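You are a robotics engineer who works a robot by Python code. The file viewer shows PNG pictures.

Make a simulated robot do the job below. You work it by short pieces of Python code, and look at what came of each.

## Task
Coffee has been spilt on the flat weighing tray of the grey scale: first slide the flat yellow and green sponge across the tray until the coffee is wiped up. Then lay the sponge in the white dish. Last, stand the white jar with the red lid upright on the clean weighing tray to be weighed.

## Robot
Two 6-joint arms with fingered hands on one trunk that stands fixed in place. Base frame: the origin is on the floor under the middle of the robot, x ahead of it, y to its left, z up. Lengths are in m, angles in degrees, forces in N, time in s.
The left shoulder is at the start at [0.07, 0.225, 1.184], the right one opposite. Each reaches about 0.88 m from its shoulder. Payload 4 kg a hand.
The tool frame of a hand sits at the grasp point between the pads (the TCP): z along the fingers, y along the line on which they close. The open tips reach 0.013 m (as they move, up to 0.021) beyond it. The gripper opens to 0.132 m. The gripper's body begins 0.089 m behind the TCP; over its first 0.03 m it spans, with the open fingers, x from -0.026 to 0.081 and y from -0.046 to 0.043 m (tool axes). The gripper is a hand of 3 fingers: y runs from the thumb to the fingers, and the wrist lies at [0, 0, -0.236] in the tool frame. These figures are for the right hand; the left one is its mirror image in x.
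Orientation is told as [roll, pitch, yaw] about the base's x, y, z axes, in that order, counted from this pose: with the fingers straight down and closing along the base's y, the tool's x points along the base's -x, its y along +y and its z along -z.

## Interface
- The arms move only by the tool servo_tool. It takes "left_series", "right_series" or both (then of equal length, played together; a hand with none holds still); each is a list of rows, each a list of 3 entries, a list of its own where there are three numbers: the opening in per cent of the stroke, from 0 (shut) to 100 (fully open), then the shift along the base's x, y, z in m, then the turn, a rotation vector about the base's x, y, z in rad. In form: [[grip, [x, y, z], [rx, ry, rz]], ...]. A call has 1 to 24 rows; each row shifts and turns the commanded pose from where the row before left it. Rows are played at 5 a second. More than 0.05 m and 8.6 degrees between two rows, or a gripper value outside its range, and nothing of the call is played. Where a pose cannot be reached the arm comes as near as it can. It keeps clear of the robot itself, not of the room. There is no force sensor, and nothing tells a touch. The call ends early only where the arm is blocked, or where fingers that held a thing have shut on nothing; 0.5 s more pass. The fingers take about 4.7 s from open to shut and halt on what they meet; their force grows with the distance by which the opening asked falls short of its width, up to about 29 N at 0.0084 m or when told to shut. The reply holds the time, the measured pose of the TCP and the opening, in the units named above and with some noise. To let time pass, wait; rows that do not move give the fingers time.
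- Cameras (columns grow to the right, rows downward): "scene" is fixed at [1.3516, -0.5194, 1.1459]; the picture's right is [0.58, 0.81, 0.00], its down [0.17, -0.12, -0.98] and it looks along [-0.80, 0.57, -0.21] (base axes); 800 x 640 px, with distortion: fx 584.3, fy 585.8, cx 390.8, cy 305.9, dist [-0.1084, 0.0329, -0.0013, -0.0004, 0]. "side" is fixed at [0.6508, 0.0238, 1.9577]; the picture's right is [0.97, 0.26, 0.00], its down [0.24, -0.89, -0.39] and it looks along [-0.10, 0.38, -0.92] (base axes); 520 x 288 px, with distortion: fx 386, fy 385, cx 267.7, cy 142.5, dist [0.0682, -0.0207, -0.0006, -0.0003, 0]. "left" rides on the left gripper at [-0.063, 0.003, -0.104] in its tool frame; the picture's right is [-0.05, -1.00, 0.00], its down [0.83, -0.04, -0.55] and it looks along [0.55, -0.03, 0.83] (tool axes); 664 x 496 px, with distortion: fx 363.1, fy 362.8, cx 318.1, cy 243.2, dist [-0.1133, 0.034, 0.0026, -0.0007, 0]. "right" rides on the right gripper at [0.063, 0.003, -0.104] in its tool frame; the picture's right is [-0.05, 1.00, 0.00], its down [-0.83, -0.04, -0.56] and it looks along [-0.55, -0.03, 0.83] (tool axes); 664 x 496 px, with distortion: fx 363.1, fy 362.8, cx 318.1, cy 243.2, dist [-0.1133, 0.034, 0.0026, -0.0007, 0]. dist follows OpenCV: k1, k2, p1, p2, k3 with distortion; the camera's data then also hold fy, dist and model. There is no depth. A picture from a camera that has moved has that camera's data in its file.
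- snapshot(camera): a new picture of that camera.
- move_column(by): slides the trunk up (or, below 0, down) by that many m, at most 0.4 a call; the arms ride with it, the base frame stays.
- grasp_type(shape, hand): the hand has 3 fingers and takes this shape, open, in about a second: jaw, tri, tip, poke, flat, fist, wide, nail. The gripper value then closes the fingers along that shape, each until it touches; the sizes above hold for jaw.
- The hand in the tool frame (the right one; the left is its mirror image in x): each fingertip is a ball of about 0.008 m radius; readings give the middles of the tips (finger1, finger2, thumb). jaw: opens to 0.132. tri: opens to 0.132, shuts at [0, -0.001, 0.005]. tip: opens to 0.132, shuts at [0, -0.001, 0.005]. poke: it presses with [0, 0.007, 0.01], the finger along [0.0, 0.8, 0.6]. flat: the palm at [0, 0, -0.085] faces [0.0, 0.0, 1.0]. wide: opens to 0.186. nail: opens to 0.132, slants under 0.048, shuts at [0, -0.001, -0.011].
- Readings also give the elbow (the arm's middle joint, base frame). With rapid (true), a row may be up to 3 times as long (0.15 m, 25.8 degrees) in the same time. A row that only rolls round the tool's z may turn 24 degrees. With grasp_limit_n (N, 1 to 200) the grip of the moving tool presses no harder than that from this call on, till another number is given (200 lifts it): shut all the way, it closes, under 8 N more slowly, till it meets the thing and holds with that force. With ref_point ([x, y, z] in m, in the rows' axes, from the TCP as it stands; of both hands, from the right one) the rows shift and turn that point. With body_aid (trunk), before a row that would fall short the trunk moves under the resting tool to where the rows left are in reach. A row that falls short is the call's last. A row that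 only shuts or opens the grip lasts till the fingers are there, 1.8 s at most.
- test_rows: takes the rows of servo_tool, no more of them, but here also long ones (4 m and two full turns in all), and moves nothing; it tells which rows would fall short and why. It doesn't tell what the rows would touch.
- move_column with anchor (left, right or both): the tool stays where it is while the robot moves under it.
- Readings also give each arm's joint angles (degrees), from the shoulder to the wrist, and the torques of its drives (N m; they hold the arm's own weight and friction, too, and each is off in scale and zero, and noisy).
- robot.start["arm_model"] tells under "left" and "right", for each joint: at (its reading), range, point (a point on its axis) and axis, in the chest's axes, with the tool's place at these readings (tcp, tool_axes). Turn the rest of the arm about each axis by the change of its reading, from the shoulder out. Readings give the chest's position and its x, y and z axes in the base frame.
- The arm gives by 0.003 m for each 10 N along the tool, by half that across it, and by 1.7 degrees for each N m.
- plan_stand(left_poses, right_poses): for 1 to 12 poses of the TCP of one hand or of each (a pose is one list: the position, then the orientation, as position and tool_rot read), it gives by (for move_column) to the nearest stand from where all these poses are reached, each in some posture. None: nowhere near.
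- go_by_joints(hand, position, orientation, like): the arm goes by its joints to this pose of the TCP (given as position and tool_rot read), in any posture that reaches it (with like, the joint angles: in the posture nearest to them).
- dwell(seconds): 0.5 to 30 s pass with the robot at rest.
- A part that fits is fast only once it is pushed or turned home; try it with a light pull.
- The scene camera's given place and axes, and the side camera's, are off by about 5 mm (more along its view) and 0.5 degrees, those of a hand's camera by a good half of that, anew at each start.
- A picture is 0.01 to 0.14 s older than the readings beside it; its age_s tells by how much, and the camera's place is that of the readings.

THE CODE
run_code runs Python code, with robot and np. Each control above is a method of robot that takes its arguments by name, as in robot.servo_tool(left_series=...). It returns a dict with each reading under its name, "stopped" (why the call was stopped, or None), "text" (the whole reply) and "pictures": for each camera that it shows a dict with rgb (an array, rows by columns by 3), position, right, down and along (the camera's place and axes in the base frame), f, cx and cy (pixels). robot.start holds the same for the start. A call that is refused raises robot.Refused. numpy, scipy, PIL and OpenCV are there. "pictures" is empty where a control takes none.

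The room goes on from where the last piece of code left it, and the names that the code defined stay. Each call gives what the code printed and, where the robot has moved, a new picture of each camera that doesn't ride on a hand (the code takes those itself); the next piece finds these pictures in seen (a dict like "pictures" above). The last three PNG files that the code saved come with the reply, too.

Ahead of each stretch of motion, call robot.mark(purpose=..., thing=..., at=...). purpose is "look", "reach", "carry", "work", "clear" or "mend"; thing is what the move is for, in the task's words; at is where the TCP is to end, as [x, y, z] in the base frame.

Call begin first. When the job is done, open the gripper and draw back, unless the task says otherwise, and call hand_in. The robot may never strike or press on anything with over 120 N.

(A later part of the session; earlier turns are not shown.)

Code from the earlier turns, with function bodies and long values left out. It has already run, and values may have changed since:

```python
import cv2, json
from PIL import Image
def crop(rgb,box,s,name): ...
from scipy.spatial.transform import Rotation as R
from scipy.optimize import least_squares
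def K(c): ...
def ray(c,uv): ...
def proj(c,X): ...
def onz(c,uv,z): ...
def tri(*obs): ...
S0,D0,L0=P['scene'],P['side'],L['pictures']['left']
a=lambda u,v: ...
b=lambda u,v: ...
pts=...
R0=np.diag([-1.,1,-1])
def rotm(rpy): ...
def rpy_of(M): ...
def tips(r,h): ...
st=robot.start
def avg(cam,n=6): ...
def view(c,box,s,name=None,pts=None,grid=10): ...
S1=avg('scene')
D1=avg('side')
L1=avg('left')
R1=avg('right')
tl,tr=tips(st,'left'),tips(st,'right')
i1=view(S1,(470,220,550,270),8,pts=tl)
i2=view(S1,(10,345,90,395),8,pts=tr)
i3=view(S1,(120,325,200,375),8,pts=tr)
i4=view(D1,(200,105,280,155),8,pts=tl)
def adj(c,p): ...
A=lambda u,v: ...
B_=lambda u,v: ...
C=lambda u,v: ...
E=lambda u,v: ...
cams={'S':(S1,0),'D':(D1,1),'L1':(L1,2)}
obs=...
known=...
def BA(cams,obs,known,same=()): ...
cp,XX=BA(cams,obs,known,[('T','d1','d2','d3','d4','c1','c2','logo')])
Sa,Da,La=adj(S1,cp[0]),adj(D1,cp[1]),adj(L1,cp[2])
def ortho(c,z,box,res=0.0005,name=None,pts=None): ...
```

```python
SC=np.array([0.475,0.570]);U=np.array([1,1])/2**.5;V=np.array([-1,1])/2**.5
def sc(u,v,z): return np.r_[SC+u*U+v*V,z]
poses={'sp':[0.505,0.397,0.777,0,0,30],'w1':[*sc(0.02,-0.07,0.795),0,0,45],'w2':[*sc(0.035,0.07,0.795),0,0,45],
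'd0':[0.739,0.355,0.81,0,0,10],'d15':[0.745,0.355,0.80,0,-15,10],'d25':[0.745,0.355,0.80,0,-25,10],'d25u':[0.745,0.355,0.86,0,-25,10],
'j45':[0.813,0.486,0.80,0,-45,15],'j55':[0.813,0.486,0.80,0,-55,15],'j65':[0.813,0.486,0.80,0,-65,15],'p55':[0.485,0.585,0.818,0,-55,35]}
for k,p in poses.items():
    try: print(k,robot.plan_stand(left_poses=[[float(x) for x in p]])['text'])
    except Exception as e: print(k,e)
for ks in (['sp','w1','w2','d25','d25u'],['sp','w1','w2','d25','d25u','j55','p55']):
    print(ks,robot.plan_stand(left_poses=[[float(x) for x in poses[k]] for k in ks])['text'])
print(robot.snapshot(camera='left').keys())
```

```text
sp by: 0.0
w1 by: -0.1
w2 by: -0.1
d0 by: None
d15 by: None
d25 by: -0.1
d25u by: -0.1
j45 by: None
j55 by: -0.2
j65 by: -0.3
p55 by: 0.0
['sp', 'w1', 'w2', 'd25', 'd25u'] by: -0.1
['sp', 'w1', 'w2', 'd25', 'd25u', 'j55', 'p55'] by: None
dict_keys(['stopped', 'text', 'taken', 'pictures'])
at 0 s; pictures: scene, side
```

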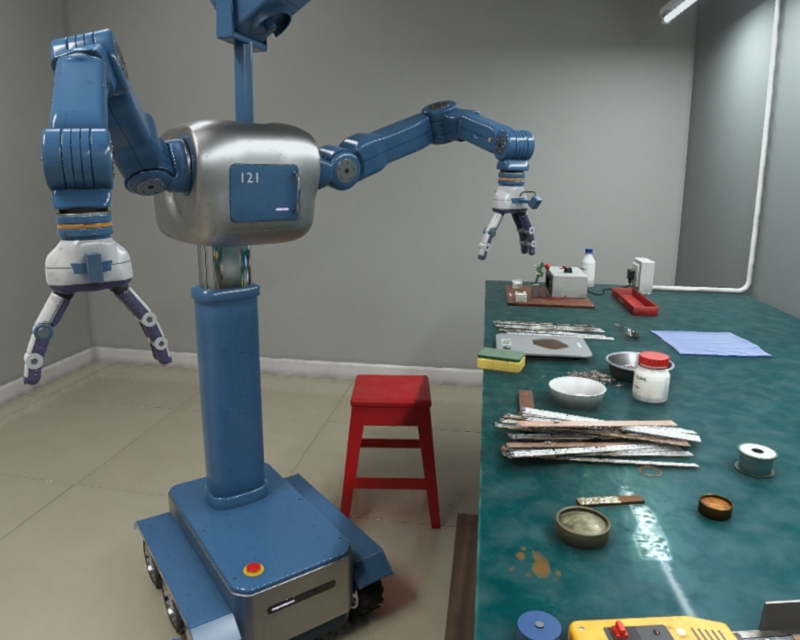

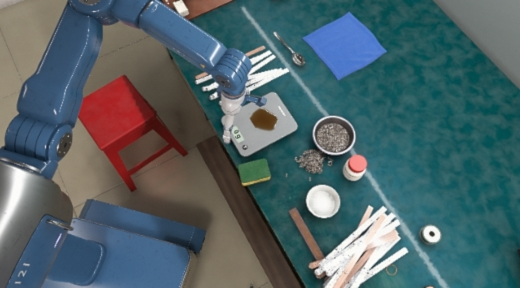

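```python
am=st['arm_model']['left']
q0=np.array(am['at']);PT=np.array(am['point']);AX=np.array(am['axis']);RG=np.array(am['range'])
Tm=np.eye(4);Tm[:3,:3]=R.from_matrix(np.array(am['tool_axes']).T).as_matrix();Tm[:3,3]=am['tcp']
Tb=np.eye(4);Tb[:3,:3]=rotm(st['left_tool_rot']);Tb[:3,3]=st['left_position']
Tc=Tb@np.linalg.inv(Tm);print(Tc)
def fk(q,dz=0,allp=False):
    T=Tc.copy();T[2,3]+=dz;ps=[]
    for i in range(7):
        ps.append(T[:3,:3]@PT[i]+T[:3,3])
        if i==2: continue
        M=R.from_rotvec(AX[i]/np.linalg.norm(AX[i])*np.radians(q[i]-q0[i])).as_matrix()
        G=np.eye(4);G[:3,:3]=M;G[:3,3]=PT[i]-M@PT[i];T=T@G
    return (T@Tm,np.array(ps)) if allp else T@Tm
ix=[0,1,3,4,5,6]
def ik(p,dz,qs=None):
    qs=q0 if qs is None else qs
    M=rotm(p[3:])
    def f(x):
        q=np.zeros(7);q[ix]=x;T=fk(q,dz)
        return np.r_[T[:3,3]-p[:3],0.3*R.from_matrix(T[:3,:3]@M.T).as_rotvec()]
    s=least_squares(f,np.clip(np.array(qs)[ix],RG[ix,0]+.1,RG[ix,1]-.1),bounds=(RG[ix,0],RG[ix,1]))
    q=np.zeros(7);q[ix]=s.x
    return q,np.linalg.norm(s.fun)
for dz in(0,-0.08,-0.12,-0.16,-0.2):
    print('dz',dz);q=q0
    for k,p in poses.items():
        q1,e=ik(np.array(p,float),dz,q)
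        if e<1e-3:q=q1
        print('  ',k,q1.round(0),round(e,4),fk(q1,dz,True)[1][3].round(2))
```

```text
[[ 0.9993  0.0003  0.0385  0.0452]
 [-0.0004  1.      0.0007 -0.0001]
 [-0.0385 -0.0007  0.9993  1.1833]
 [ 0.      0.      0.      1.    ]]
dz 0
   sp [120.  32.   0.  95. 143.  25. -54.] 0.0 [0.35 0.4  1.29]
   w1 [114.  41.   0.  68. 157.  42. -67.] 0.0 [0.33 0.44 1.25]
   w2 [120.  60.   0.  65. 144.  46. -75.] 0.0 [0.25 0.51 1.23]
   d0 [100.   8.   0.  44. 164.  49. -78.] 0.0732 [0.41 0.27 1.2 ]
   d15 [103.  10.   0.  54. 164.  30. -76.] 0.0384 [0.41 0.28 1.22]
   d25 [105.  12.   0.  62. 164.  16. -77.] 0.0155 [0.41 0.29 1.23]
   d25u [113.  13.   0.  67. 164.  20. -79.] 0.0115 [0.4  0.3  1.27]
   j45 [ 91.  19.   0.  40. 164.   3. -77.] 0.0258 [0.4  0.33 1.15]
   j55 [ 86.  21.   0.  38. 142.  -9. -55.] 0.0 [0.39 0.34 1.13]
   j65 [ 84.  21.   0.  40. 164. -23. -75.] 0.0007 [0.39 0.34 1.11]
   p55 [ 128.   84.    0.  108.  164.  -50. -136.] 0.026 [0.14 0.55 1.18]
dz -0.08
   sp [134.  36.   0. 100. 136.  35. -49.] 0.0 [0.3  0.41 1.26]
   w1 [128.  45.   0.  74. 146.  50. -60.] 0.0 [0.29 0.45 1.22]
   w2 [141.  68.   0.  71. 124.  59. -65.] 0.0 [0.19 0.52 1.18]
   d0 [110.   9.   0.  48. 164.  55. -80.] 0.0683 [0.4  0.28 1.18]
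   d15 [114.  11.   0.  60. 164.  35. -78.] 0.0338 [0.4  0.29 1.2 ]
   d25 [116.  13.   0.  68. 164.  21. -79.] 0.0105 [0.39 0.3  1.21]
   d25u [123.  13.   0.  70. 164.  27. -80.] 0.0086 [0.37 0.3  1.24]
   j45 [104.  22.   0.  50. 164.   6. -82.] 0.0169 [0.39 0.34 1.14]
   j55 [103.  23.   0.  54. 154.  -9. -73.] 0.0 [0.39 0.35 1.13]
   j65 [100.  24.   0.  58. 164. -24. -82.] 0.0025 [0.39 0.35 1.12]
   p55 [ 137.   91.    0.  113.  164.  -57. -147.] 0.077 [0.11 0.55 1.08]
dz -0.12
   sp [141.  37.   0. 102. 135.  41. -49.] 0.0 [0.28 0.42 1.24]
   w1 [135.  46.   0.  75. 143.  55. -58.] 0.0 [0.28 0.46 1.2 ]
   w2 [151.  70.   0.  72. 118.  67. -63.] 0.0 [0.18 0.53 1.14]
   d0 [114.  10.   0.  49. 164.  59. -81.] 0.067 [0.4  0.28 1.16]
   d15 [118.  11.   0.  62. 164.  38. -79.] 0.0327 [0.39 0.29 1.18]
   d25 [121.  13.   0.  69. 164.  25. -80.] 0.0091 [0.38 0.3  1.19]
   d25u [128.  14.   0.  70. 164.  31. -81.] 0.0086 [0.36 0.3  1.22]
   j45 [110.  22.   0.  53. 164.   9. -84.] 0.0131 [0.38 0.35 1.13]
   j55 [109.  24.   0.  59. 159.  -7. -80.] 0.0 [0.38 0.36 1.12]
   j65 [107.  25.   0.  63. 164. -23. -85.] 0.0039 [0.38 0.36 1.11]
   p55 [ 141.   94.    0.  116.  164.  -62. -153.] 0.1016 [0.1  0.55 1.03]
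dz -0.16
   sp [147.  38.   0. 103. 136.  46. -49.] 0.0 [0.26 0.42 1.22]
   w1 [140.  46.   0.  75. 141.  60. -57.] 0.0 [0.26 0.46 1.17]
   w2 [158.  70.   0.  73. 116.  73. -62.] 0.0 [0.16 0.53 1.11]
   d0 [117.  10.   0.  49. 164.  63. -82.] 0.0666 [0.39 0.28 1.14]
   d15 [123.  12.   0.  62. 164.  42. -80.] 0.0325 [0.38 0.29 1.16]
   d25 [125.  13.   0.  70. 164.  29. -80.] 0.0085 [0.37 0.3  1.17]
   d25u [131.  13.   0.  69. 164.  35. -81.] 0.0096 [0.35 0.3  1.2 ]
   j45 [114.  23.   0.  55. 164.  12. -85.] 0.0097 [0.38 0.35 1.11]
   j55 [115.  25.   0.  62. 164.  -4. -87.] 0.0011 [0.37 0.36 1.11]
   j65 [113.  26.   0.  66. 164. -20. -88.] 0.0059 [0.37 0.37 1.1 ]
   p55 [167.  90.   0. 118.  27.  70.  -4.] 0.0772 [0.12 0.55 1.01]
dz -0.2
   sp [152.  37.   0. 102. 137.  52. -50.] 0.0 [0.24 0.42 1.19]
   w1 [144.  45.   0.  75. 141.  65. -57.] 0.0 [0.25 0.45 1.15]
   w2 [162.  69.   0.  72. 116.  78. -62.] 0.0 [0.16 0.53 1.08]
   d0 [120.  10.   0.  47. 164.  67. -83.] 0.067 [0.39 0.28 1.11]
   d15 [126.  12.   0.  62. 164.  46. -81.] 0.0332 [0.37 0.29 1.14]
   d25 [130.  13.   0.  70. 164.  33. -81.] 0.009 [0.36 0.3  1.15]
   d25u [135.  13.   0.  68. 164.  39. -81.] 0.0119 [0.34 0.3  1.18]
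   j45 [119.  24.   0.  55. 164.  16. -87.] 0.0069 [0.37 0.35 1.09]
   j55 [120.  26.   0.  64.  36.   1.  40.] 0.0 [0.36 0.36 1.1 ]
   j65 [120.  27.   0.  70.  -8.  18.  83.] 0.0 [0.36 0.37 1.09]
   p55 [170.  84.   0. 119.  34.  71.  -4.] 0.0837 [0.13 0.55 1.01]
at 0 s; pictures: none, as the robot has not moved
```

```python
RG0=RG.copy();RG[4]=[-300,300]
qa=np.array([110,25,0,60,150,20,-70.])
for dz in(0,-0.06,-0.12):
    print('dz',dz)
    for nm,pos,tl_,yaws in(('dish',[0.745,0.355,0.80],(20,28),(-30,-15,0,15,30)),('jar',[0.813,0.486,0.80],(40,48,56),(-15,0,10,20,30)),('put',[0.487,0.585,0.818],(40,48),(0,15,30,45,60))):
        for t in tl_:
            for y in yaws:
                q,e=ik(np.array([*pos,0,-t,y],float),dz,qa)
                w=fk(q,dz,True)[1]
                print('  ',nm,t,y,q[ix].round(0),round(e,3),round(np.linalg.norm(w[5]-w[1]),3))
```

```text
dz 0
   dish 20 -30 [  94.   17.   36.  199.   45. -149.] 0.0 0.628
   dish 20 -15 [  98.   15.   44.  194.   36. -131.] 0.0 0.615
   dish 20 0 [ 100.   14.   49.  185.   31. -108.] 0.0 0.608
   dish 20 15 [101.  11.  50. 174.  30. -82.] 0.0 0.606
   dish 20 30 [ 99.   9.  47. 165.  33. -58.] 0.0 0.611
   dish 28 -30 [ 98.  19.  47.  33. -36.  16.] 0.0 0.612
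   dish 28 -15 [102.  18.  56.  29. -24.  32.] 0.0 0.594
   dish 28 0 [ 104.   15.   60.  194.   16. -118.] 0.0 0.583
   dish 28 15 [104.  12.  61. 163.  14. -72.] 0.0 0.581
   dish 28 30 [103.   8.  59. 145.  20. -38.] 0.0 0.587
   jar 40 -15 [ 77.  26.  11.  47. -40.  22.] 0.031 0.643
   jar 40 0 [  77.   23.   11.  216.   32. -136.] 0.013 0.643
   jar 40 10 [  77.   21.   11.  203.   28. -116.] 0.006 0.643
   jar 40 20 [ 77.  19.  11. 185.  26. -91.] 0.003 0.643
   jar 40 30 [ 78.  17.  11. 167.  28. -66.] 0.006 0.643
   jar 48 -15 [ 75.  27.  11.  63. -38.  10.] 0.023 0.643
   jar 48 0 [ 75.  24.  11.  54. -27.  28.] 0.002 0.643
   jar 48 10 [ 84.  22.  29.  56. -13.  28.] 0.0 0.635
   jar 48 20 [ 86.  19.  32. 187.   5. -95.] 0.0 0.632
   jar 48 30 [ 84.  16.  29. 132.  12. -31.] 0.0 0.635
   jar 56 -15 [ 72.  28.  11.  79. -38.  -4.] 0.02 0.643
   jar 56 0 [ 80.  25.  26.  93. -23. -13.] 0.0 0.637
   jar 56 10 [ 85.  22.  37. 124. -14. -40.] 0.0 0.626
   jar 56 20 [ 87.  19.  39. 179. -10. -87.] 0.0 0.623
   jar 56 30 [  85.   16.   37.  238.  -13. -138.] 0.0 0.627
   put 40 0 [ 145.   90.   87.  105.   16. -105.] 0.041 0.506
   put 40 15 [146.  90.  97.  45.  25. -34.] 0.04 0.47
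   put 40 30 [147.  90. 104.  32.  40.  -8.] 0.024 0.442
   put 40 45 [149.  90. 108.  31.  52.   5.] 0.001 0.424
   put 40 60 [130.  60. 106.  40.  48.  42.] 0.0 0.433
   put 48 0 [138.  90.  86.  20.  -5. -20.] 0.045 0.508
   put 48 15 [ 139.   90.   98.  181.  -21. -171.] 0.043 0.463
   put 48 30 [141.  90. 106.   9.  41.  12.] 0.024 0.431
   put 48 45 [137.  81. 111.  15.  52.  28.] 0.0 0.414
   put 48 60 [125.  56. 108.  30.  55.  56.] 0.0 0.424
dz -0.06
   dish 20 -30 [ 104.   17.   45.  195.   45. -147.] 0.0 0.615
   dish 20 -15 [ 108.   16.   52.  189.   37. -128.] 0.0 0.602
   dish 20 0 [ 109.   14.   55.  181.   33. -105.] 0.0 0.595
   dish 20 15 [110.  12.  56. 171.  32. -80.] 0.0 0.593
   dish 20 30 [108.  10.  54. 163.  35. -57.] 0.0 0.598
   dish 28 -30 [108.  20.  54.  27. -36.  20.] 0.0 0.597
   dish 28 -15 [ 111.   19.   62.  201.   25. -141.] 0.0 0.579
   dish 28 0 [ 113.   16.   66.  185.   18. -111.] 0.0 0.568
   dish 28 15 [113.  12.  67. 160.  17. -70.] 0.0 0.566
   dish 28 30 [112.   9.  65. 145.  23. -40.] 0.0 0.573
   jar 40 -15 [ 83.  27.  11.  41. -45.  27.] 0.017 0.643
   jar 40 0 [  87.   24.   18.  211.   34. -134.] 0.0 0.641
   jar 40 10 [  94.   23.   31.  199.   23. -117.] 0.0 0.633
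   jar 40 20 [ 95.  20.  33. 177.  20. -89.] 0.0 0.63
   jar 40 30 [ 93.  18.  31. 158.  24. -61.] 0.0 0.633
   jar 48 -15 [ 80.  28.  11.  55. -43.  16.] 0.007 0.643
   jar 48 0 [ 95.  26.  37.  58. -21.  14.] 0.0 0.626
   jar 48 10 [  98.   24.   44.  236.   10. -157.] 0.0 0.616
   jar 48 20 [ 99.  21.  46. 158.   4. -71.] 0.0 0.613
   jar 48 30 [ 98.  18.  44. 115.  12. -18.] 0.0 0.616
   jar 56 -15 [ 77.  29.  11.  71. -42.   3.] 0.002 0.643
   jar 56 0 [ 95.  27.  44.  96. -21. -24.] 0.0 0.616
   jar 56 10 [ 98.  24.  50. 129. -13. -51.] 0.0 0.605
   jar 56 20 [ 99.  21.  52. 185. -11. -98.] 0.0 0.601
   jar 56 30 [98. 17. 50. 52. 15. 44.] 0.0 0.605
   put 40 0 [ 158.   90.   85.  102.   32. -103.] 0.069 0.512
   put 40 15 [158.  90.  97.  60.  38. -49.] 0.067 0.467
   put 40 30 [158.  90. 106.  43.  51. -20.] 0.049 0.434
   put 40 45 [159.  90. 110.  39.  62.  -4.] 0.024 0.416
   put 40 60 [151.  76. 111.  44.  62.  20.] 0.0 0.411
   put 48 0 [ 150.   90.   83.  126.   16. -127.] 0.081 0.518
   put 48 15 [150.  90. 101.  31.  30. -20.] 0.078 0.454
   put 48 30 [151.  90. 110.  22.  50.  -1.] 0.054 0.417
   put 48 45 [153.  90. 114.  24.  63.   8.] 0.024 0.4
   put 48 60 [143.  71. 114.  33.  64.  34.] 0.0 0.398
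dz -0.12
   dish 20 -30 [ 112.   18.   49.  191.   49. -144.] 0.0 0.608
   dish 20 -15 [ 115.   17.   55.  185.   41. -125.] 0.0 0.595
   dish 20 0 [ 117.   15.   59.  177.   37. -103.] 0.0 0.587
   dish 20 15 [117.  12.  59. 169.  37. -80.] 0.0 0.586
   dish 20 30 [116.  10.  57. 163.  40. -58.] 0.0 0.59
   dish 28 -30 [ 116.   21.   58.  200.   39. -155.] 0.0 0.589
   dish 28 -15 [ 120.   19.   66.  193.   28. -134.] 0.0 0.57
   dish 28 0 [ 121.   16.   70.  178.   22. -105.] 0.0 0.559
   dish 28 15 [121.  13.  71. 160.  22. -71.] 0.0 0.557
   dish 28 30 [120.   9.  68. 148.  27. -43.] 0.0 0.564
   jar 40 -15 [  89.   27.   11.  215.   50. -148.] 0.008 0.643
   jar 40 0 [ 101.   26.   33.  204.   32. -133.] 0.0 0.631
   jar 40 10 [ 104.   24.   40.  191.   24. -113.] 0.0 0.622
   jar 40 20 [105.  21.  42. 171.  22. -85.] 0.0 0.62
   jar 40 30 [104.  18.  40. 154.  25. -59.] 0.0 0.622
   jar 48 -15 [ 94.  29.  23.  49. -42.  16.] 0.0 0.639
   jar 48 0 [105.  28.  46.  48. -20.  20.] 0.0 0.613
   jar 48 10 [ 108.   25.   51.  216.   10. -140.] 0.0 0.603
   jar 48 20 [108.  22.  53. 145.   6. -61.] 0.0 0.6
   jar 48 30 [107.  19.  51. 116.  14. -22.] 0.0 0.603
   jar 56 -15 [ 97.  31.  34.  67. -38.  -5.] 0.0 0.63
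   jar 56 0 [106.  29.  53.  89. -18. -22.] 0.0 0.6
   jar 56 10 [109.  26.  58. 127. -10. -53.] 0.0 0.589
   jar 56 20 [ 109.   22.   60.  196.   -9. -112.] 0.0 0.585
   jar 56 30 [108.  18.  58.  58.  16.  35.] 0.0 0.589
   put 40 0 [ 170.   89.   84.  100.   47. -100.] 0.084 0.515
   put 40 15 [170.  89.  98.  70.  51. -57.] 0.082 0.467
   put 40 30 [170.  90. 107.  53.  62. -29.] 0.064 0.43
   put 40 45 [170.  90. 111.  46.  71. -11.] 0.038 0.411
   put 40 60 [170.  90. 113.  45.  79.   2.] 0.008 0.402
   put 48 0 [ 166.   90.   81.  109.   37. -111.] 0.103 0.524
   put 48 15 [166.  90. 102.  53.  45. -42.] 0.099 0.451
   put 48 30 [164.  90. 112.  36.  60. -14.] 0.074 0.409
   put 48 45 [164.  90. 116.  32.  71.  -1.] 0.042 0.391
   put 48 60 [165.  90. 117.  34.  80.   9.] 0.007 0.385
at 0 s; pictures: none, as the robot has not moved
```

```python
RG[:]=RG0
def delta(p,q):
    return [float(x) for x in np.array(q[:3])-p[:3]],[float(x) for x in R.from_matrix(rotm(q[3:])@rotm(p[3:]).T).as_rotvec()]
cur=np.array(st['left_position']+st['left_tool_rot'])
route=[[0.505,0.397,0.86,0,0,30],[0.505,0.397,0.777,0,0,30],[0.505,0.397,0.83,0,0,30],[*sc(0.02,-0.07,0.795),0,0,45],[*sc(0.035,0.08,0.795),0,0,45],[*sc(0.035,-0.06,0.86),0,0,45],
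[0.745,0.355,0.86,0,-26,30],[0.745,0.355,0.80,0,-26,30],[0.72,0.34,0.88,0,-32,30],[0.76,0.455,0.87,0,-46,30],[0.805,0.481,0.80,0,-46,30],[0.795,0.478,0.88,0,-46,30],[0.487,0.58,0.87,0,-46,68],[0.487,0.58,0.818,0,-46,68],[0.46,0.50,0.92,0,-40,68]]
rows=[];p=cur
for r_ in route:
    r_=np.array(r_,float);rows.append([60,*delta(p,r_)]);p=r_
print(robot.test_rows(left_series=rows)['text'])
for dz in(0,-0.04,-0.08):
    q=q0;p=cur;print(dz)
    for r_ in route:
        r_=np.array(r_,float)
        for s in(.25,.5,.75,1): q,e=ik(p+(r_-p)*s,dz,q)
        p=r_;w=fk(q,dz,True)[1]
        print('  ',r_,q[ix].round(0),round(e,3),round(np.linalg.norm(w[5]-w[1]),3))
```

```text
left hand would fall short: row 11 (row 11: the arm is stretched; short by 0.006 m and 0.0 degrees; another posture of the arm reaches the last pose; with body_aid the robot looks for a place from which the rows are in reach)
left fingertips at the last pose, as now bent (base frame): [[0.394, 0.54, 0.925], [0.387, 0.523, 0.909], [0.529, 0.475, 0.918]]
0
   [ 0.505  0.397  0.86   0.     0.    30.   ] [135.  36. 101. 136.  36. -49.] 0.0 0.455
   [ 0.505  0.397  0.777  0.     0.    30.   ] [120.  32.  95. 143.  25. -54.] 0.0 0.478
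   [ 0.505  0.397  0.83   0.     0.    30.   ] [130.  35.  99. 137.  32. -50.] 0.0 0.462
   [ 0.5386  0.5346  0.795   0.      0.     45.    ] [114.  41.  68. 157.  42. -67.] 0.0 0.564
   [ 0.4432  0.6513  0.795   0.      0.     45.    ] [121.  62.  65. 143.  47. -76.] 0.0 0.572
   [ 0.5422  0.5523  0.86    0.      0.     45.    ] [124.  45.  69. 150.  50. -65.] 0.0 0.563
   [  0.745   0.355   0.86    0.    -26.     30.   ] [111.   9.  62. 151.  26. -45.] 0.0 0.579
   [  0.745   0.355   0.8     0.    -26.     30.   ] [102.   9.  56. 151.  23. -44.] 0.0 0.593
   [  0.72   0.34   0.88   0.   -32.    30.  ] [119.   7.  79. 119.  18. -12.] 0.0 0.531
   [  0.76    0.455   0.87    0.    -46.     30.   ] [111.  18.  70.  64.  15.  31.] 0.0 0.56
   [  0.805   0.481   0.8     0.    -46.     30.   ] [ 88.  17.  34. 129.  12. -30.] 0.0 0.629
   [  0.795   0.478   0.88    0.    -46.     30.   ] [105.  18.  55. 104.  12. -10.] 0.0 0.596
   [  0.487   0.58    0.87    0.    -46.     68.   ] [136.  56. 111.  45.  60.  47.] 0.0 0.413
   [  0.487   0.58    0.818   0.    -46.     68.   ] [123.  48. 106.  43.  54.  60.] 0.0 0.434
   [  0.46   0.5    0.92   0.   -40.    68.  ] [149.  55. 125.  57.  67.  44.] 0.0 0.348
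-0.04
   [ 0.505  0.397  0.86   0.     0.    30.   ] [141.  37. 102. 135.  41. -49.] 0.0 0.449
   [ 0.505  0.397  0.777  0.     0.    30.   ] [127.  34.  98. 138.  30. -51.] 0.0 0.465
   [ 0.505  0.397  0.83   0.     0.    30.   ] [137.  36. 101. 135.  37. -49.] 0.0 0.453
   [ 0.5386  0.5346  0.795   0.      0.     45.    ] [122.  43.  72. 151.  45. -63.] 0.0 0.554
   [ 0.4432  0.6513  0.795   0.      0.     45.    ] [132.  66.  68. 131.  53. -70.] 0.0 0.563
   [ 0.5422  0.5523  0.86    0.      0.     45.    ] [130.  46.  70. 146.  54. -62.] 0.0 0.558
   [  0.745   0.355   0.86    0.    -26.     30.   ] [117.   9.  65. 152.  28. -47.] 0.0 0.572
   [  0.745   0.355   0.8     0.    -26.     30.   ] [108.   9.  61. 151.  25. -45.] 0.0 0.583
   [  0.72   0.34   0.88   0.   -32.    30.  ] [125.   8.  81. 126.  20. -19.] 0.0 0.525
   [  0.76    0.455   0.87    0.    -46.     30.   ] [117.  19.  73.  73.  16.  21.] 0.0 0.551
   [  0.805   0.481   0.8     0.    -46.     30.   ] [ 96.  17.  43. 119.  12. -22.] 0.0 0.617
   [  0.795   0.478   0.88    0.    -46.     30.   ] [111.  19.  58. 109.  14. -16.] 0.0 0.588
   [  0.487   0.58    0.87    0.    -46.     68.   ] [146.  63. 114.  47.  66.  37.] 0.0 0.4
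   [  0.487   0.58    0.818   0.    -46.     68.   ] [133.  54. 110.  45.  58.  50.] 0.0 0.417
   [  0.46   0.5    0.92   0.   -40.    68.  ] [159.  59. 127.  61.  73.  36.] 0.0 0.341
-0.08
   [ 0.505  0.397  0.86   0.     0.    30.   ] [147.  38. 103. 136.  47. -49.] 0.0 0.447
   [ 0.505  0.397  0.777  0.     0.    30.   ] [134.  36. 100. 136.  35. -49.] 0.0 0.456
   [ 0.505  0.397  0.83   0.     0.    30.   ] [143.  37. 102. 135.  43. -49.] 0.0 0.448
   [ 0.5386  0.5346  0.795   0.      0.     45.    ] [128.  45.  74. 146.  50. -60.] 0.0 0.548
   [ 0.4432  0.6513  0.795   0.      0.     45.    ] [143.  69.  71. 122.  61. -66.] 0.0 0.557
   [ 0.5422  0.5523  0.86    0.      0.     45.    ] [136.  46.  71. 144.  59. -61.] 0.0 0.556
   [  0.745   0.355   0.86    0.    -26.     30.   ] [121.   9.  66. 153.  32. -49.] 0.0 0.569
   [  0.745   0.355   0.8     0.    -26.     30.   ] [114.   9.  64. 151.  27. -46.] 0.0 0.575
   [  0.72   0.34   0.88   0.   -32.    30.  ] [130.   8.  82. 132.  23. -26.] 0.0 0.522
   [  0.76    0.455   0.87    0.    -46.     30.   ] [122.  20.  75.  83.  17.   9.] 0.0 0.544
   [  0.805   0.481   0.8     0.    -46.     30.   ] [103.  18.  49. 118.  13. -22.] 0.0 0.606
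   [  0.795   0.478   0.88    0.    -46.     30.   ] [117.  19.  61. 115.  16. -24.] 0.0 0.583
   [  0.487   0.58    0.87    0.    -46.     68.   ] [157.  69. 116.  49.  73.  27.] 0.0 0.391
   [  0.487   0.58    0.818   0.    -46.     68.   ] [143.  61. 113.  47.  64.  40.] 0.0 0.403
   [  0.46   0.5    0.92   0.   -40.    68.  ] [167.  61. 127.  66.  77.  30.] 0.0 0.338
at 0 s; pictures: scene, side
```

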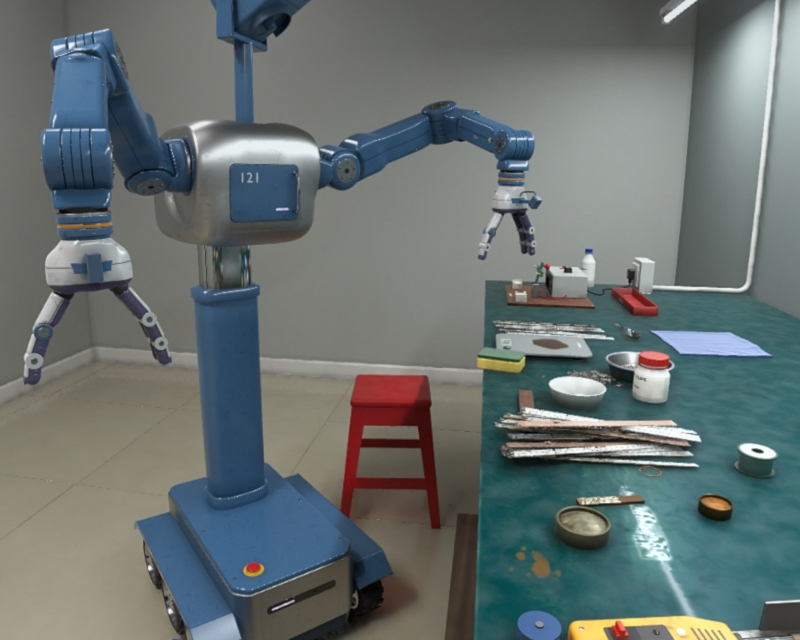

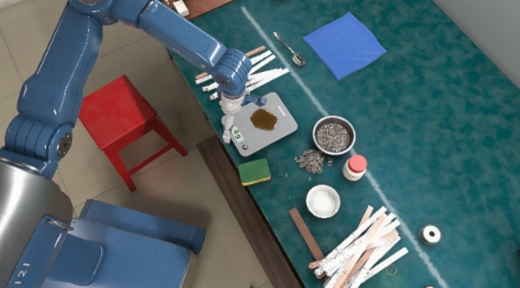

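```python
from scipy.interpolate import PchipInterpolator
def pose(r): return np.array(list(r['left_position'])+list(r['left_tool_rot']),float)
def show(r):
    print('stopped',r['stopped'],'t',r['t'],'pose',pose(r),'open',r['left_opening'],'\n tips',r['left_fingertips'],'\n q',r['left_joint angles'],'tq',r['left_joint torques'],'chest',r['chest position'])
def plan(wps,n,grip,ease=True,start=None):
    W=np.array([cmd if start is None else start]+[np.array(w,float) for w in wps])
    d=[max(np.linalg.norm(W[i+1,:3]-W[i,:3])/0.05,np.degrees(np.linalg.norm(delta(W[i],W[i+1])[1]))/8.6,1e-3)**0.8 for i in range(len(W)-1)]
    s=np.r_[0,np.cumsum(d)];s/=s[-1]
    f=PchipInterpolator(s,W)
    t=np.arange(1,n+1)/n
    if ease: t=0.35*t+0.65*(0.5-0.5*np.cos(np.pi*t))
    Ps=f(t);g=np.broadcast_to(grip,n);rows=[];p=W[0]
    for q,gi in zip(Ps,g): rows.append([float(gi),*delta(p,q)]);p=q
    return rows,Ps
def go(wps,n,grip,ease=True,**kw):
    global cmd,last
    rows,Ps=plan(wps,n,grip,ease)
    last=robot.servo_tool(left_series=rows,**kw);cmd=Ps[-1].copy()
    print('cmd',cmd);show(last);return last
robot.mark(purpose='reach',thing='yellow and green sponge',at=[0.505,0.397,0.777])
r=robot.move_column(by=-0.08);show(r)
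cmd=pose(r)
L2=avg('left',4)
r=go([[0.505,0.397,0.835,0,0,30]],11,np.linspace(96,60,11))
print(r['text'])
L3=avg('left');S3=avg('scene');D3=avg('side');r3=r
view(L3,(0,0,664,496),2,'a.png',grid=20)
view(S3,(450,280,610,390),8,'b.png')
view(L2,(0,0,664,496),2,'c.png',grid=20);
```

```text
stopped None t 1.6 pose [ 0.4373  0.472   0.9144  0.9     2.9    -0.4   ] open 0.1318 
 tips [[-0.0113, 0.0741, 0.005], [0.0127, 0.0743, 0.0055], [0.0006, -0.0747, 0.0038]] 
 q [170.7, 65.3, 0.0, 105.3, 111.3, 76.8, -76.0] tq [10.52, -13.3, -0.27, -2.49, -0.14, -0.16, 0.03] chest [0.0207, 0.001, 1.1038]
cmd [ 0.505  0.397  0.835  0.     0.    30.   ]
stopped None t 4.9 pose [ 0.5028  0.3974  0.8344  0.      0.     29.8   ] open 0.0781 
 tips [[-0.0117, 0.0469, 0.0059], [0.0126, 0.0472, 0.0052], [0.0005, -0.0482, 0.0042]] 
 q [143.8, 37.4, 0.0, 102.6, 135.0, 43.2, -48.9] tq [17.5, -7.55, -0.17, -3.82, -0.08, 0.02, 0.04] chest [0.021, 0.0012, 1.1038]
t: 4.9
left_position: [0.5028, 0.3974, 0.8344]
left_tool_rot: [0.0, 0.0, 29.8]
left_opening: 0.0781
left_shape: jaw
left_fingertips: [[-0.0117, 0.0469, 0.0059], [0.0126, 0.0472, 0.0052], [0.0005, -0.0482, 0.0042]]
left_joint angles: [143.8, 37.4, 0.0, 102.6, 135.0, 43.2, -48.9]
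left_joint torques: [17.5, -7.55, -0.17, -3.82, -0.08, 0.02, 0.04]
left_elbow: [0.2448, 0.4204, 1.2938]
right_position: [0.6263, -0.4219, 0.8585]
right_tool_rot: [0.6, -0.2, 0.9]
right_opening: 0.1321
right_shape: jaw
right_fingertips: [[0.0121, 0.0745, 0.0057], [-0.0121, 0.0742, 0.0049], [0.0005, -0.0744, 0.0035]]
right_joint angles: [125.4, 24.5, 0.0, 65.8, -15.4, -57.0, -103.0]
right_joint torques: [17.02, -3.87, 0.26, -4.07, -0.05, 0.05, -0.02]
right_elbow: [0.3262, -0.3586, 1.2482]
left joints allow a turn about the tool's z of: [120.0, -220.0]
trunk travel left (down, up): [-0.637, 0.203]
chest position: [0.021, 0.0012, 1.1038]
chest axes: [[0.9998, 0.0, -0.019], [0.0, 1.0, -0.0001], [0.019, 0.0001, 0.9998]]
at 5 s; pictures: scene, side, a.png, b.png, c.png
```

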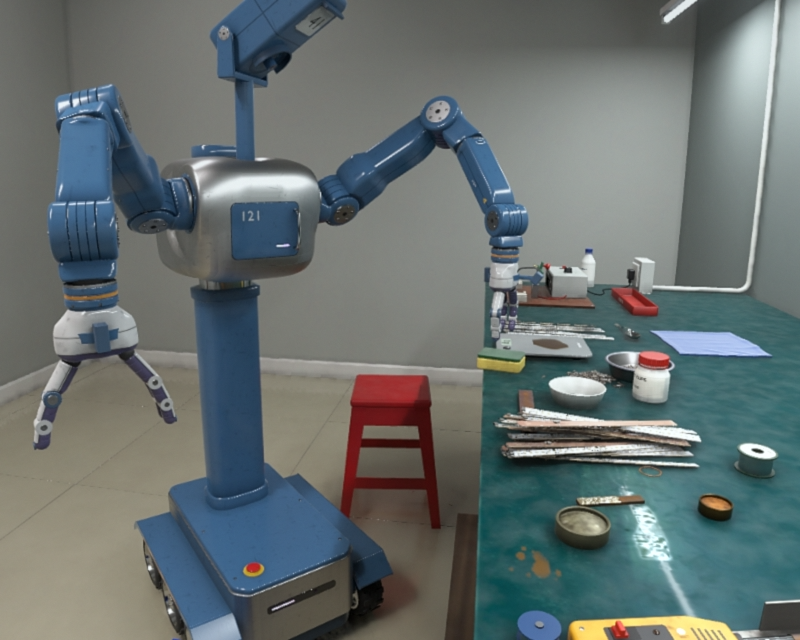

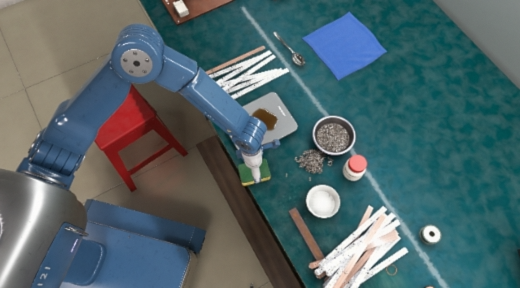

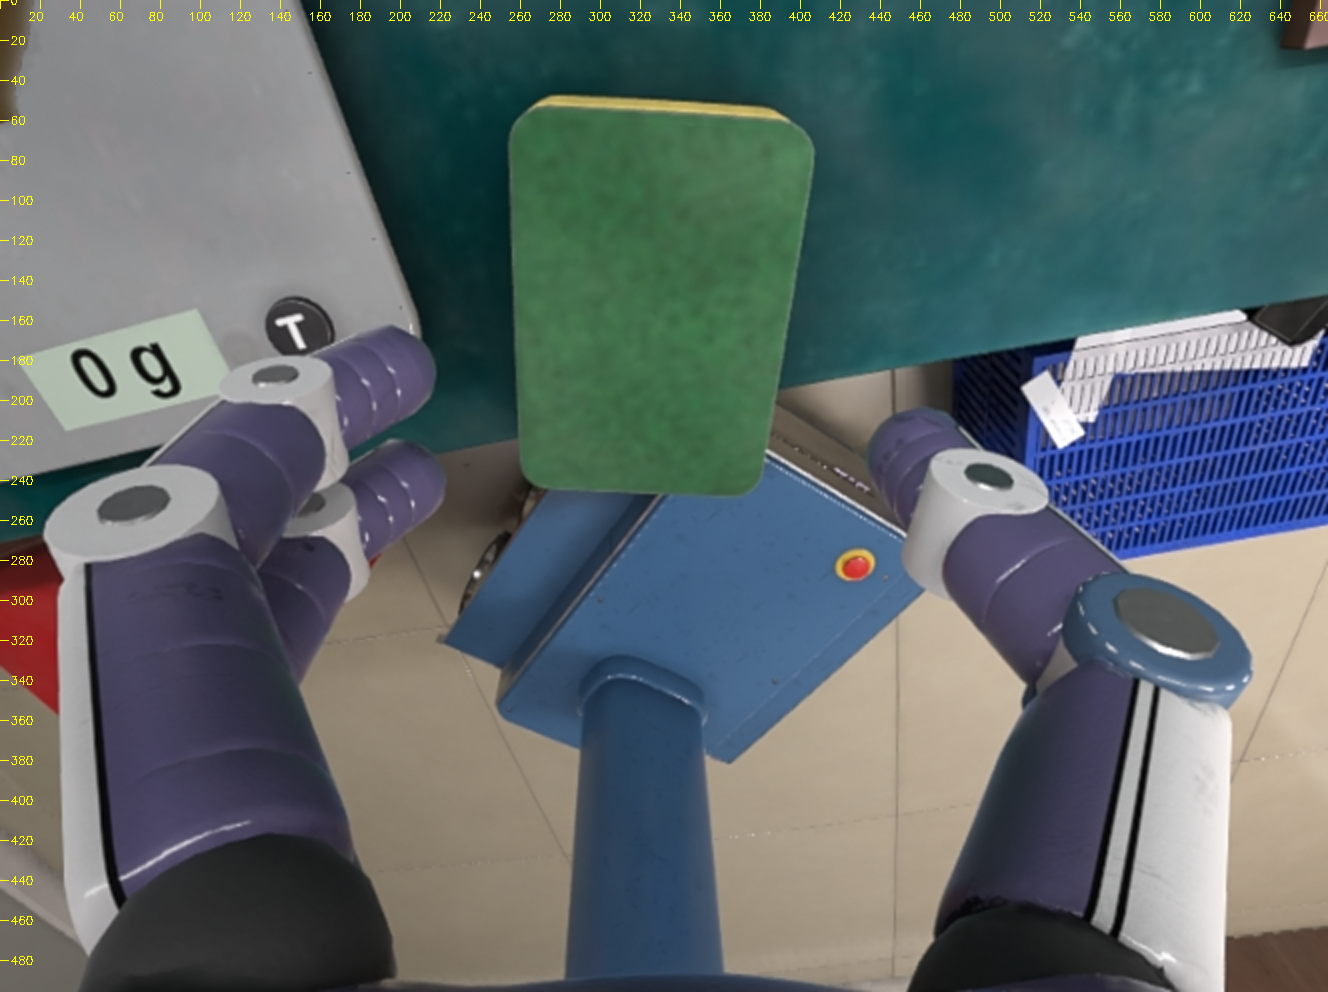

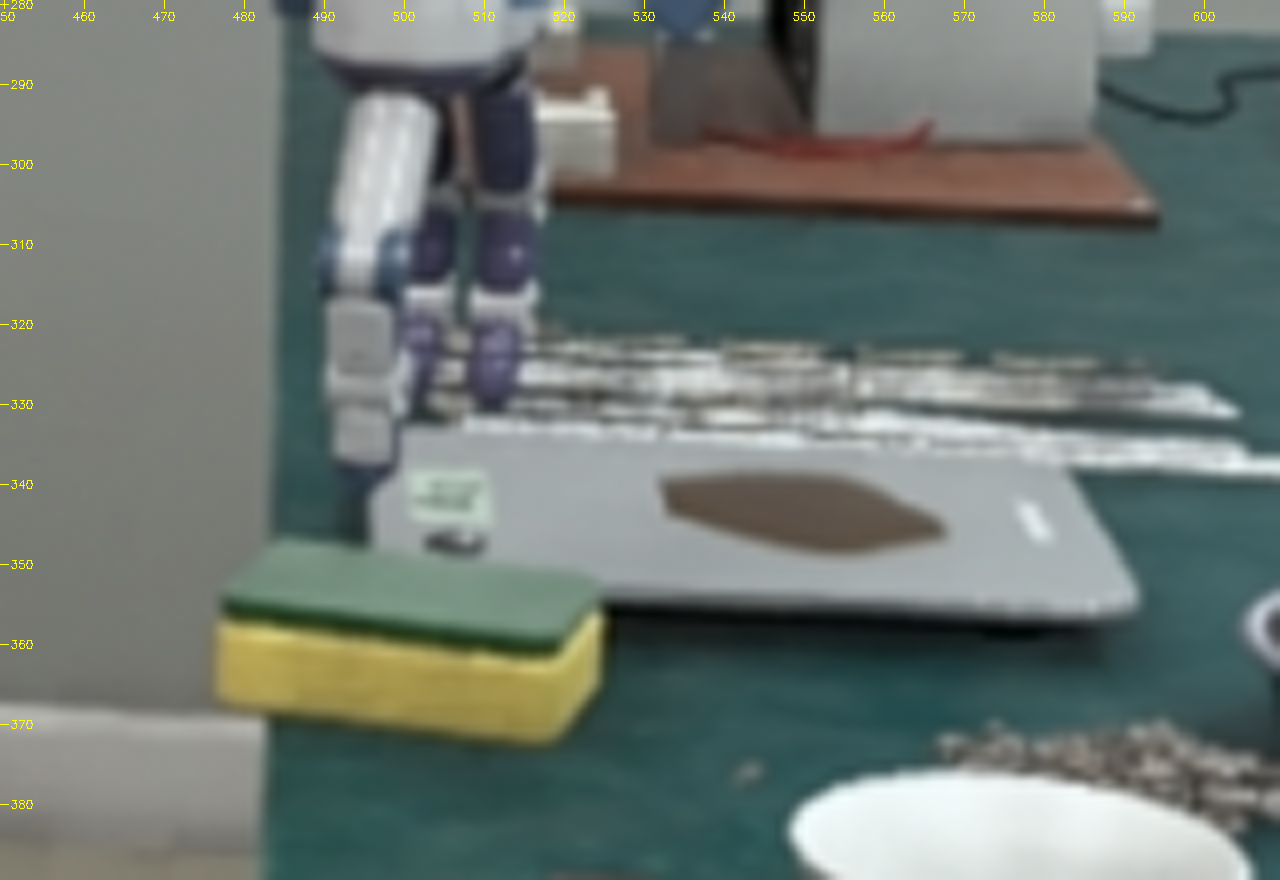

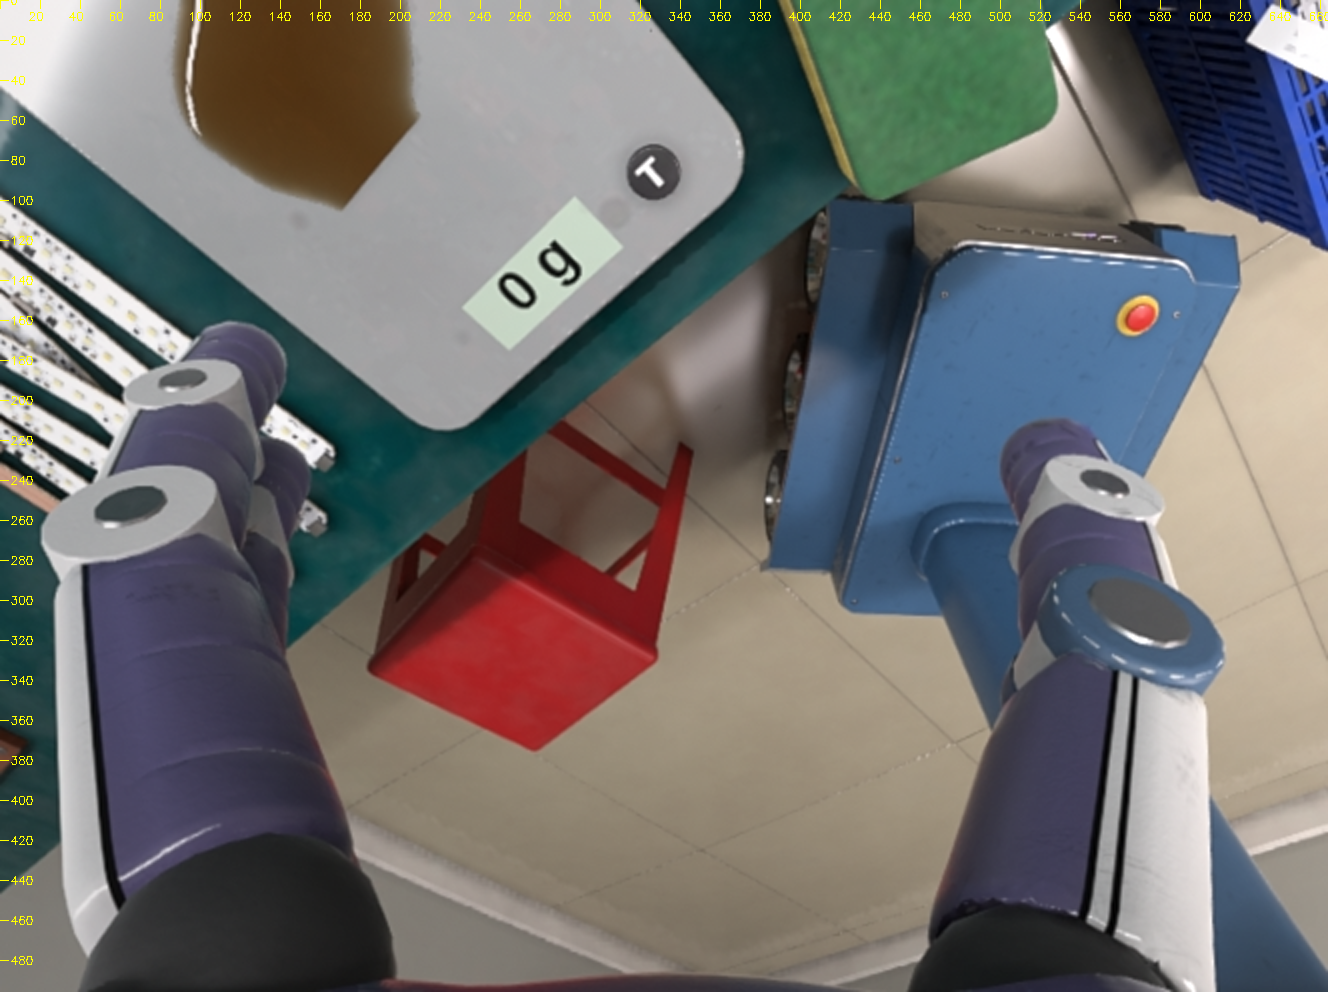

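```python
H=lambda u,v:((u+.5)/2-.5,(v+.5)/2-.5)
cams.update({'L2':(L2,2),'L3':(L3,2)})
obs['T'].update({'L2':H(653.5,172),'L3':H(299,326)})
obs['d1'].update({'L2':H(575,197),'L3':H(196,309)})
obs['d2'].update({'L2':H(623,247)})
obs['d3'].update({'L2':H(510,350),'L3':H(66,431)})
obs['d4'].update({'L2':H(462,309),'L3':H(17,358)})
obs['c1'].update({'L2':H(342,210)});obs['c2'].update({'L2':H(420,117)})
obs['estop'].update({'L2':H(1139,317),'L3':H(855,566)})
obs['stool']={'L1':(271,351.5),'L2':H(535,751),'S':(357,375)}
t3=tips(r3,'left')
known+= [('S',t3[0],(511.3,327.6))]
cp,XX=BA(cams,obs,known,[('T','d1','d2','d3','d4','c1','c2','logo')])
Sa,Da=adj(S1,cp[0]),adj(D1,cp[1]);La=adj(L3,cp[2])
# sponge edges at z .780 in tool-aligned frame
def loc(X,p): return (X-p[:3])@R.from_euler('z',p[5],degrees=True).as_matrix()
p3=pose(r3)
for z in(0.779,0.781):
  for n,uv in dict(l1=(509,160),l2=(519,460),r1=(814,165),r2=(766,465),f1=(560,106),f2=(770,118),n1=(550,490),n2=(730,496)).items(): print(z,n,loc(onz(La,H(*uv),z),p3))
  for n,uv in dict(l1=(800,10),l2=(855,180),n1=(900,193),n2=(1040,130),r1=(1042,10),r2=(1056,85)).items(): print('  L2',n,loc(onz(adj(L2,cp[2]),H(*uv),z),p3))
print('bottom',loc(onz(La,H(560,95),.75),p3),loc(onz(La,H(765,106),.75),p3),loc(onz(adj(L2,cp[2]),H(786,10),.75),p3))
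for uv in((330,80),(380,215),(415,305),(421,335)): print('scale',loc(onz(La,H(*uv),.768),p3))
print('DIP',loc(onz(La,H(275,376),p3[2]+0.010),p3),loc(onz(La,H(275,376),p3[2]+0.012),p3))
view(adj(S3,cp[0]),(450,280,610,390),8,'b.png',pts=t3)
view(La,(0,0,664,496),2,'a.png',pts=t3,grid=20);
```

```text
cost 20.815799810203142 136
[[ 0.0036 -0.0002 -0.0086 -0.0019  0.0056 -0.0015]
 [ 0.001   0.0002  0.0006  0.0006 -0.0005  0.0013]
 [-0.0035  0.0001 -0.0059 -0.0033 -0.0046 -0.0024]]
T [0.45   0.474  0.7669] [0.0009 0.0008 0.001 ]
d1 [0.4403 0.4999 0.7668] [0.001  0.0008 0.001 ]
d2 [0.4236 0.4829 0.7668] [0.001  0.0009 0.0011]
d3 [0.3806 0.5255 0.7668] [0.0012 0.0009 0.0011]
d4 [0.3975 0.5426 0.7667] [0.0011 0.0009 0.0011]
c1 [0.4336 0.5823 0.7667] [0.001  0.0009 0.0011]
c2 [0.4647 0.5512 0.7668] [0.0009 0.0008 0.0011]
logo [0.5352 0.6371 0.7667] [0.0014 0.0017 0.0011]
lid [0.8126 0.4885 0.8339] [0.0015 0.0022 0.0016]
dish [0.7379 0.3574 0.7799] [0.0015 0.0019 0.0015]
bowl [0.7277 0.5867 0.7819] [0.0015 0.0022 0.0017]
clip [0.6063 0.4202 0.7504] [0.0015 0.0017 0.0014]
estop [ 0.2207 -0.0925  0.2696] [0.0029 0.0016 0.0028]
stool [-0.3943  0.5918  0.4438] [0.0071 0.004  0.0044]
0.779 l1 [ 0.0377  0.0338 -0.0554]
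0.779 l2 [-0.0381  0.0338 -0.0554]
0.779 r1 [ 0.0405 -0.0315 -0.0554]
0.779 r2 [-0.0359 -0.0322 -0.0554]
0.779 f1 [ 0.049   0.0229 -0.0554]
0.779 f2 [ 0.0493 -0.0207 -0.0554]
0.779 n1 [-0.0473  0.0257 -0.0554]
0.779 n2 [-0.0465 -0.0238 -0.0554]
  L2 l1 [ 0.0166  0.0327 -0.0554]
  L2 l2 [-0.0368  0.0342 -0.0554]
  L2 n1 [-0.0471  0.0222 -0.0554]
  L2 n2 [-0.0469 -0.0243 -0.0554]
  L2 r1 [-0.0134 -0.0315 -0.0554]
  L2 r2 [-0.0357 -0.0315 -0.0554]
0.781 l1 [ 0.0381  0.0335 -0.0534]
0.781 l2 [-0.0369  0.0335 -0.0534]
0.781 r1 [ 0.0408 -0.0311 -0.0534]
0.781 r2 [-0.0347 -0.0317 -0.0534]
0.781 f1 [ 0.0492  0.0227 -0.0534]
0.781 f2 [ 0.0495 -0.0204 -0.0534]
0.781 n1 [-0.046   0.0254 -0.0534]
0.781 n2 [-0.0451 -0.0234 -0.0534]
  L2 l1 [ 0.0168  0.0329 -0.0534]
  L2 l2 [-0.0361  0.0345 -0.0534]
  L2 n1 [-0.0463  0.0226 -0.0534]
  L2 n2 [-0.0461 -0.0235 -0.0534]
  L2 r1 [-0.0129 -0.0307 -0.0534]
  L2 r2 [-0.035  -0.0306 -0.0534]
bottom [ 0.0487  0.0257 -0.0844] [ 0.0491 -0.0241 -0.0844] [ 0.0153  0.0328 -0.0844]
scale [ 0.0519  0.0749 -0.0664]
scale [ 0.0223  0.067  -0.0664]
scale [-0.      0.0607 -0.0664]
scale [-0.0082  0.0599 -0.0664]
DIP [0.0163 0.0604 0.01  ] [0.0172 0.0593 0.012 ]
at 5 s; pictures: b.png, a.png
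```

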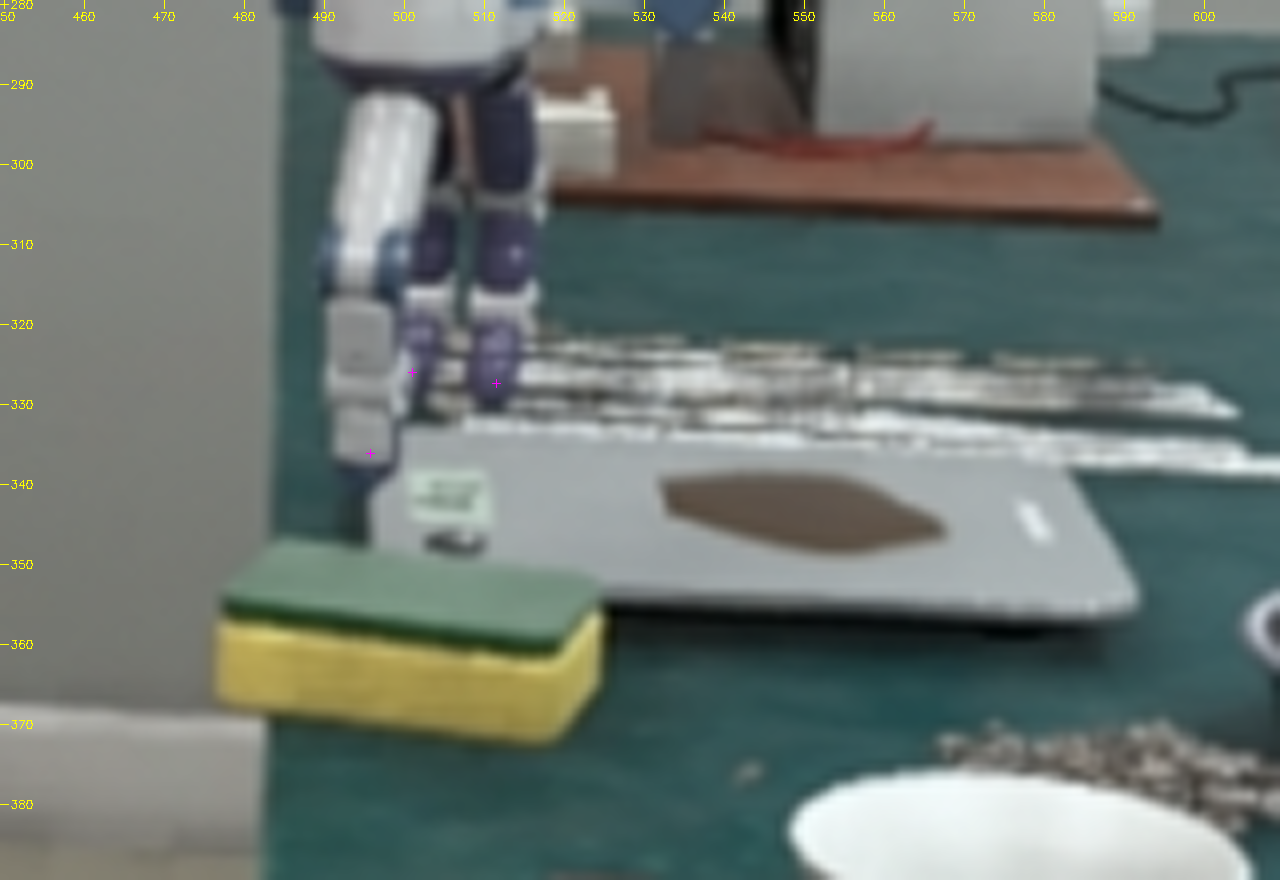

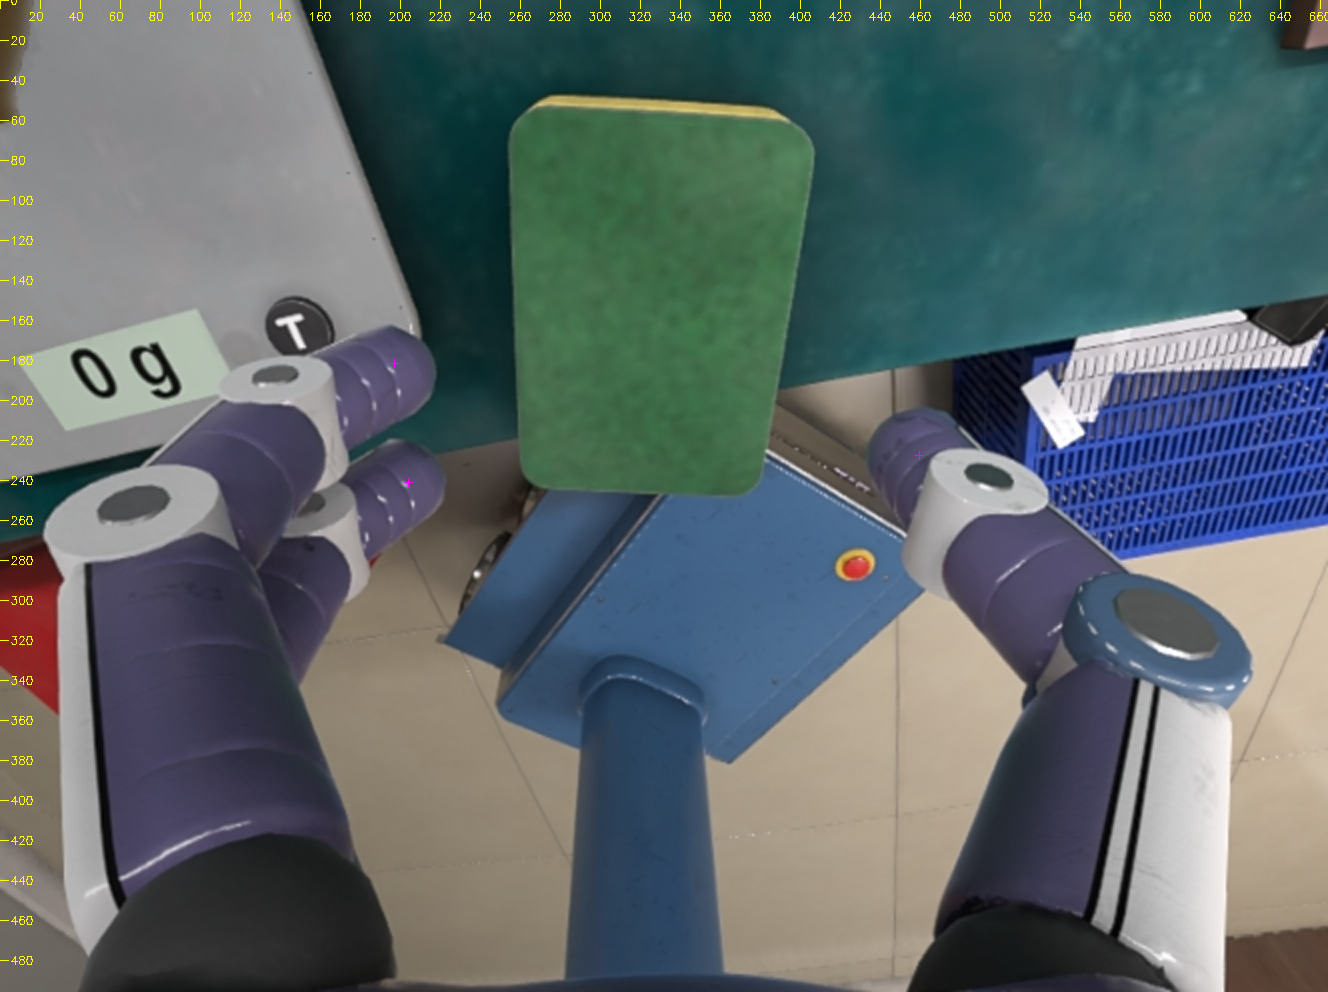

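```python
cmd=pose(r3)
G=[0.5035,0.3992,0.774,0,0,30]
robot.mark(purpose='reach',thing='yellow and green sponge',at=G[:3])
rows,Ps=plan([G],6,60)
rows+=[[0,[0,0,0],[0,0,0]]]
r=robot.servo_tool(left_series=rows,grasp_limit_n=15);cmd=Ps[-1].copy();show(r);r4=r
L4=avg('left',4);S4=avg('scene',4)
view(L4,(0,0,664,496),2,'a.png',grid=20)
view(S4,(450,280,610,390),8,'b.png');
```

```text
stopped None t 11.3 pose [ 0.5026  0.3994  0.7758 -0.2     0.1    30.4   ] open 0.0285 
 tips [[-0.0124, 0.0026, 0.0047], [0.0117, 0.0027, 0.0046], [0.0004, -0.0407, 0.0036]] 
 q [134.2, 36.3, 0.0, 100.1, 136.1, 35.3, -49.6] tq [18.23, -6.07, -0.06, -3.5, -0.05, 0.06, -0.04] chest [0.021, 0.001, 1.1038]
at 11 s; pictures: scene, side, a.png, b.png
```

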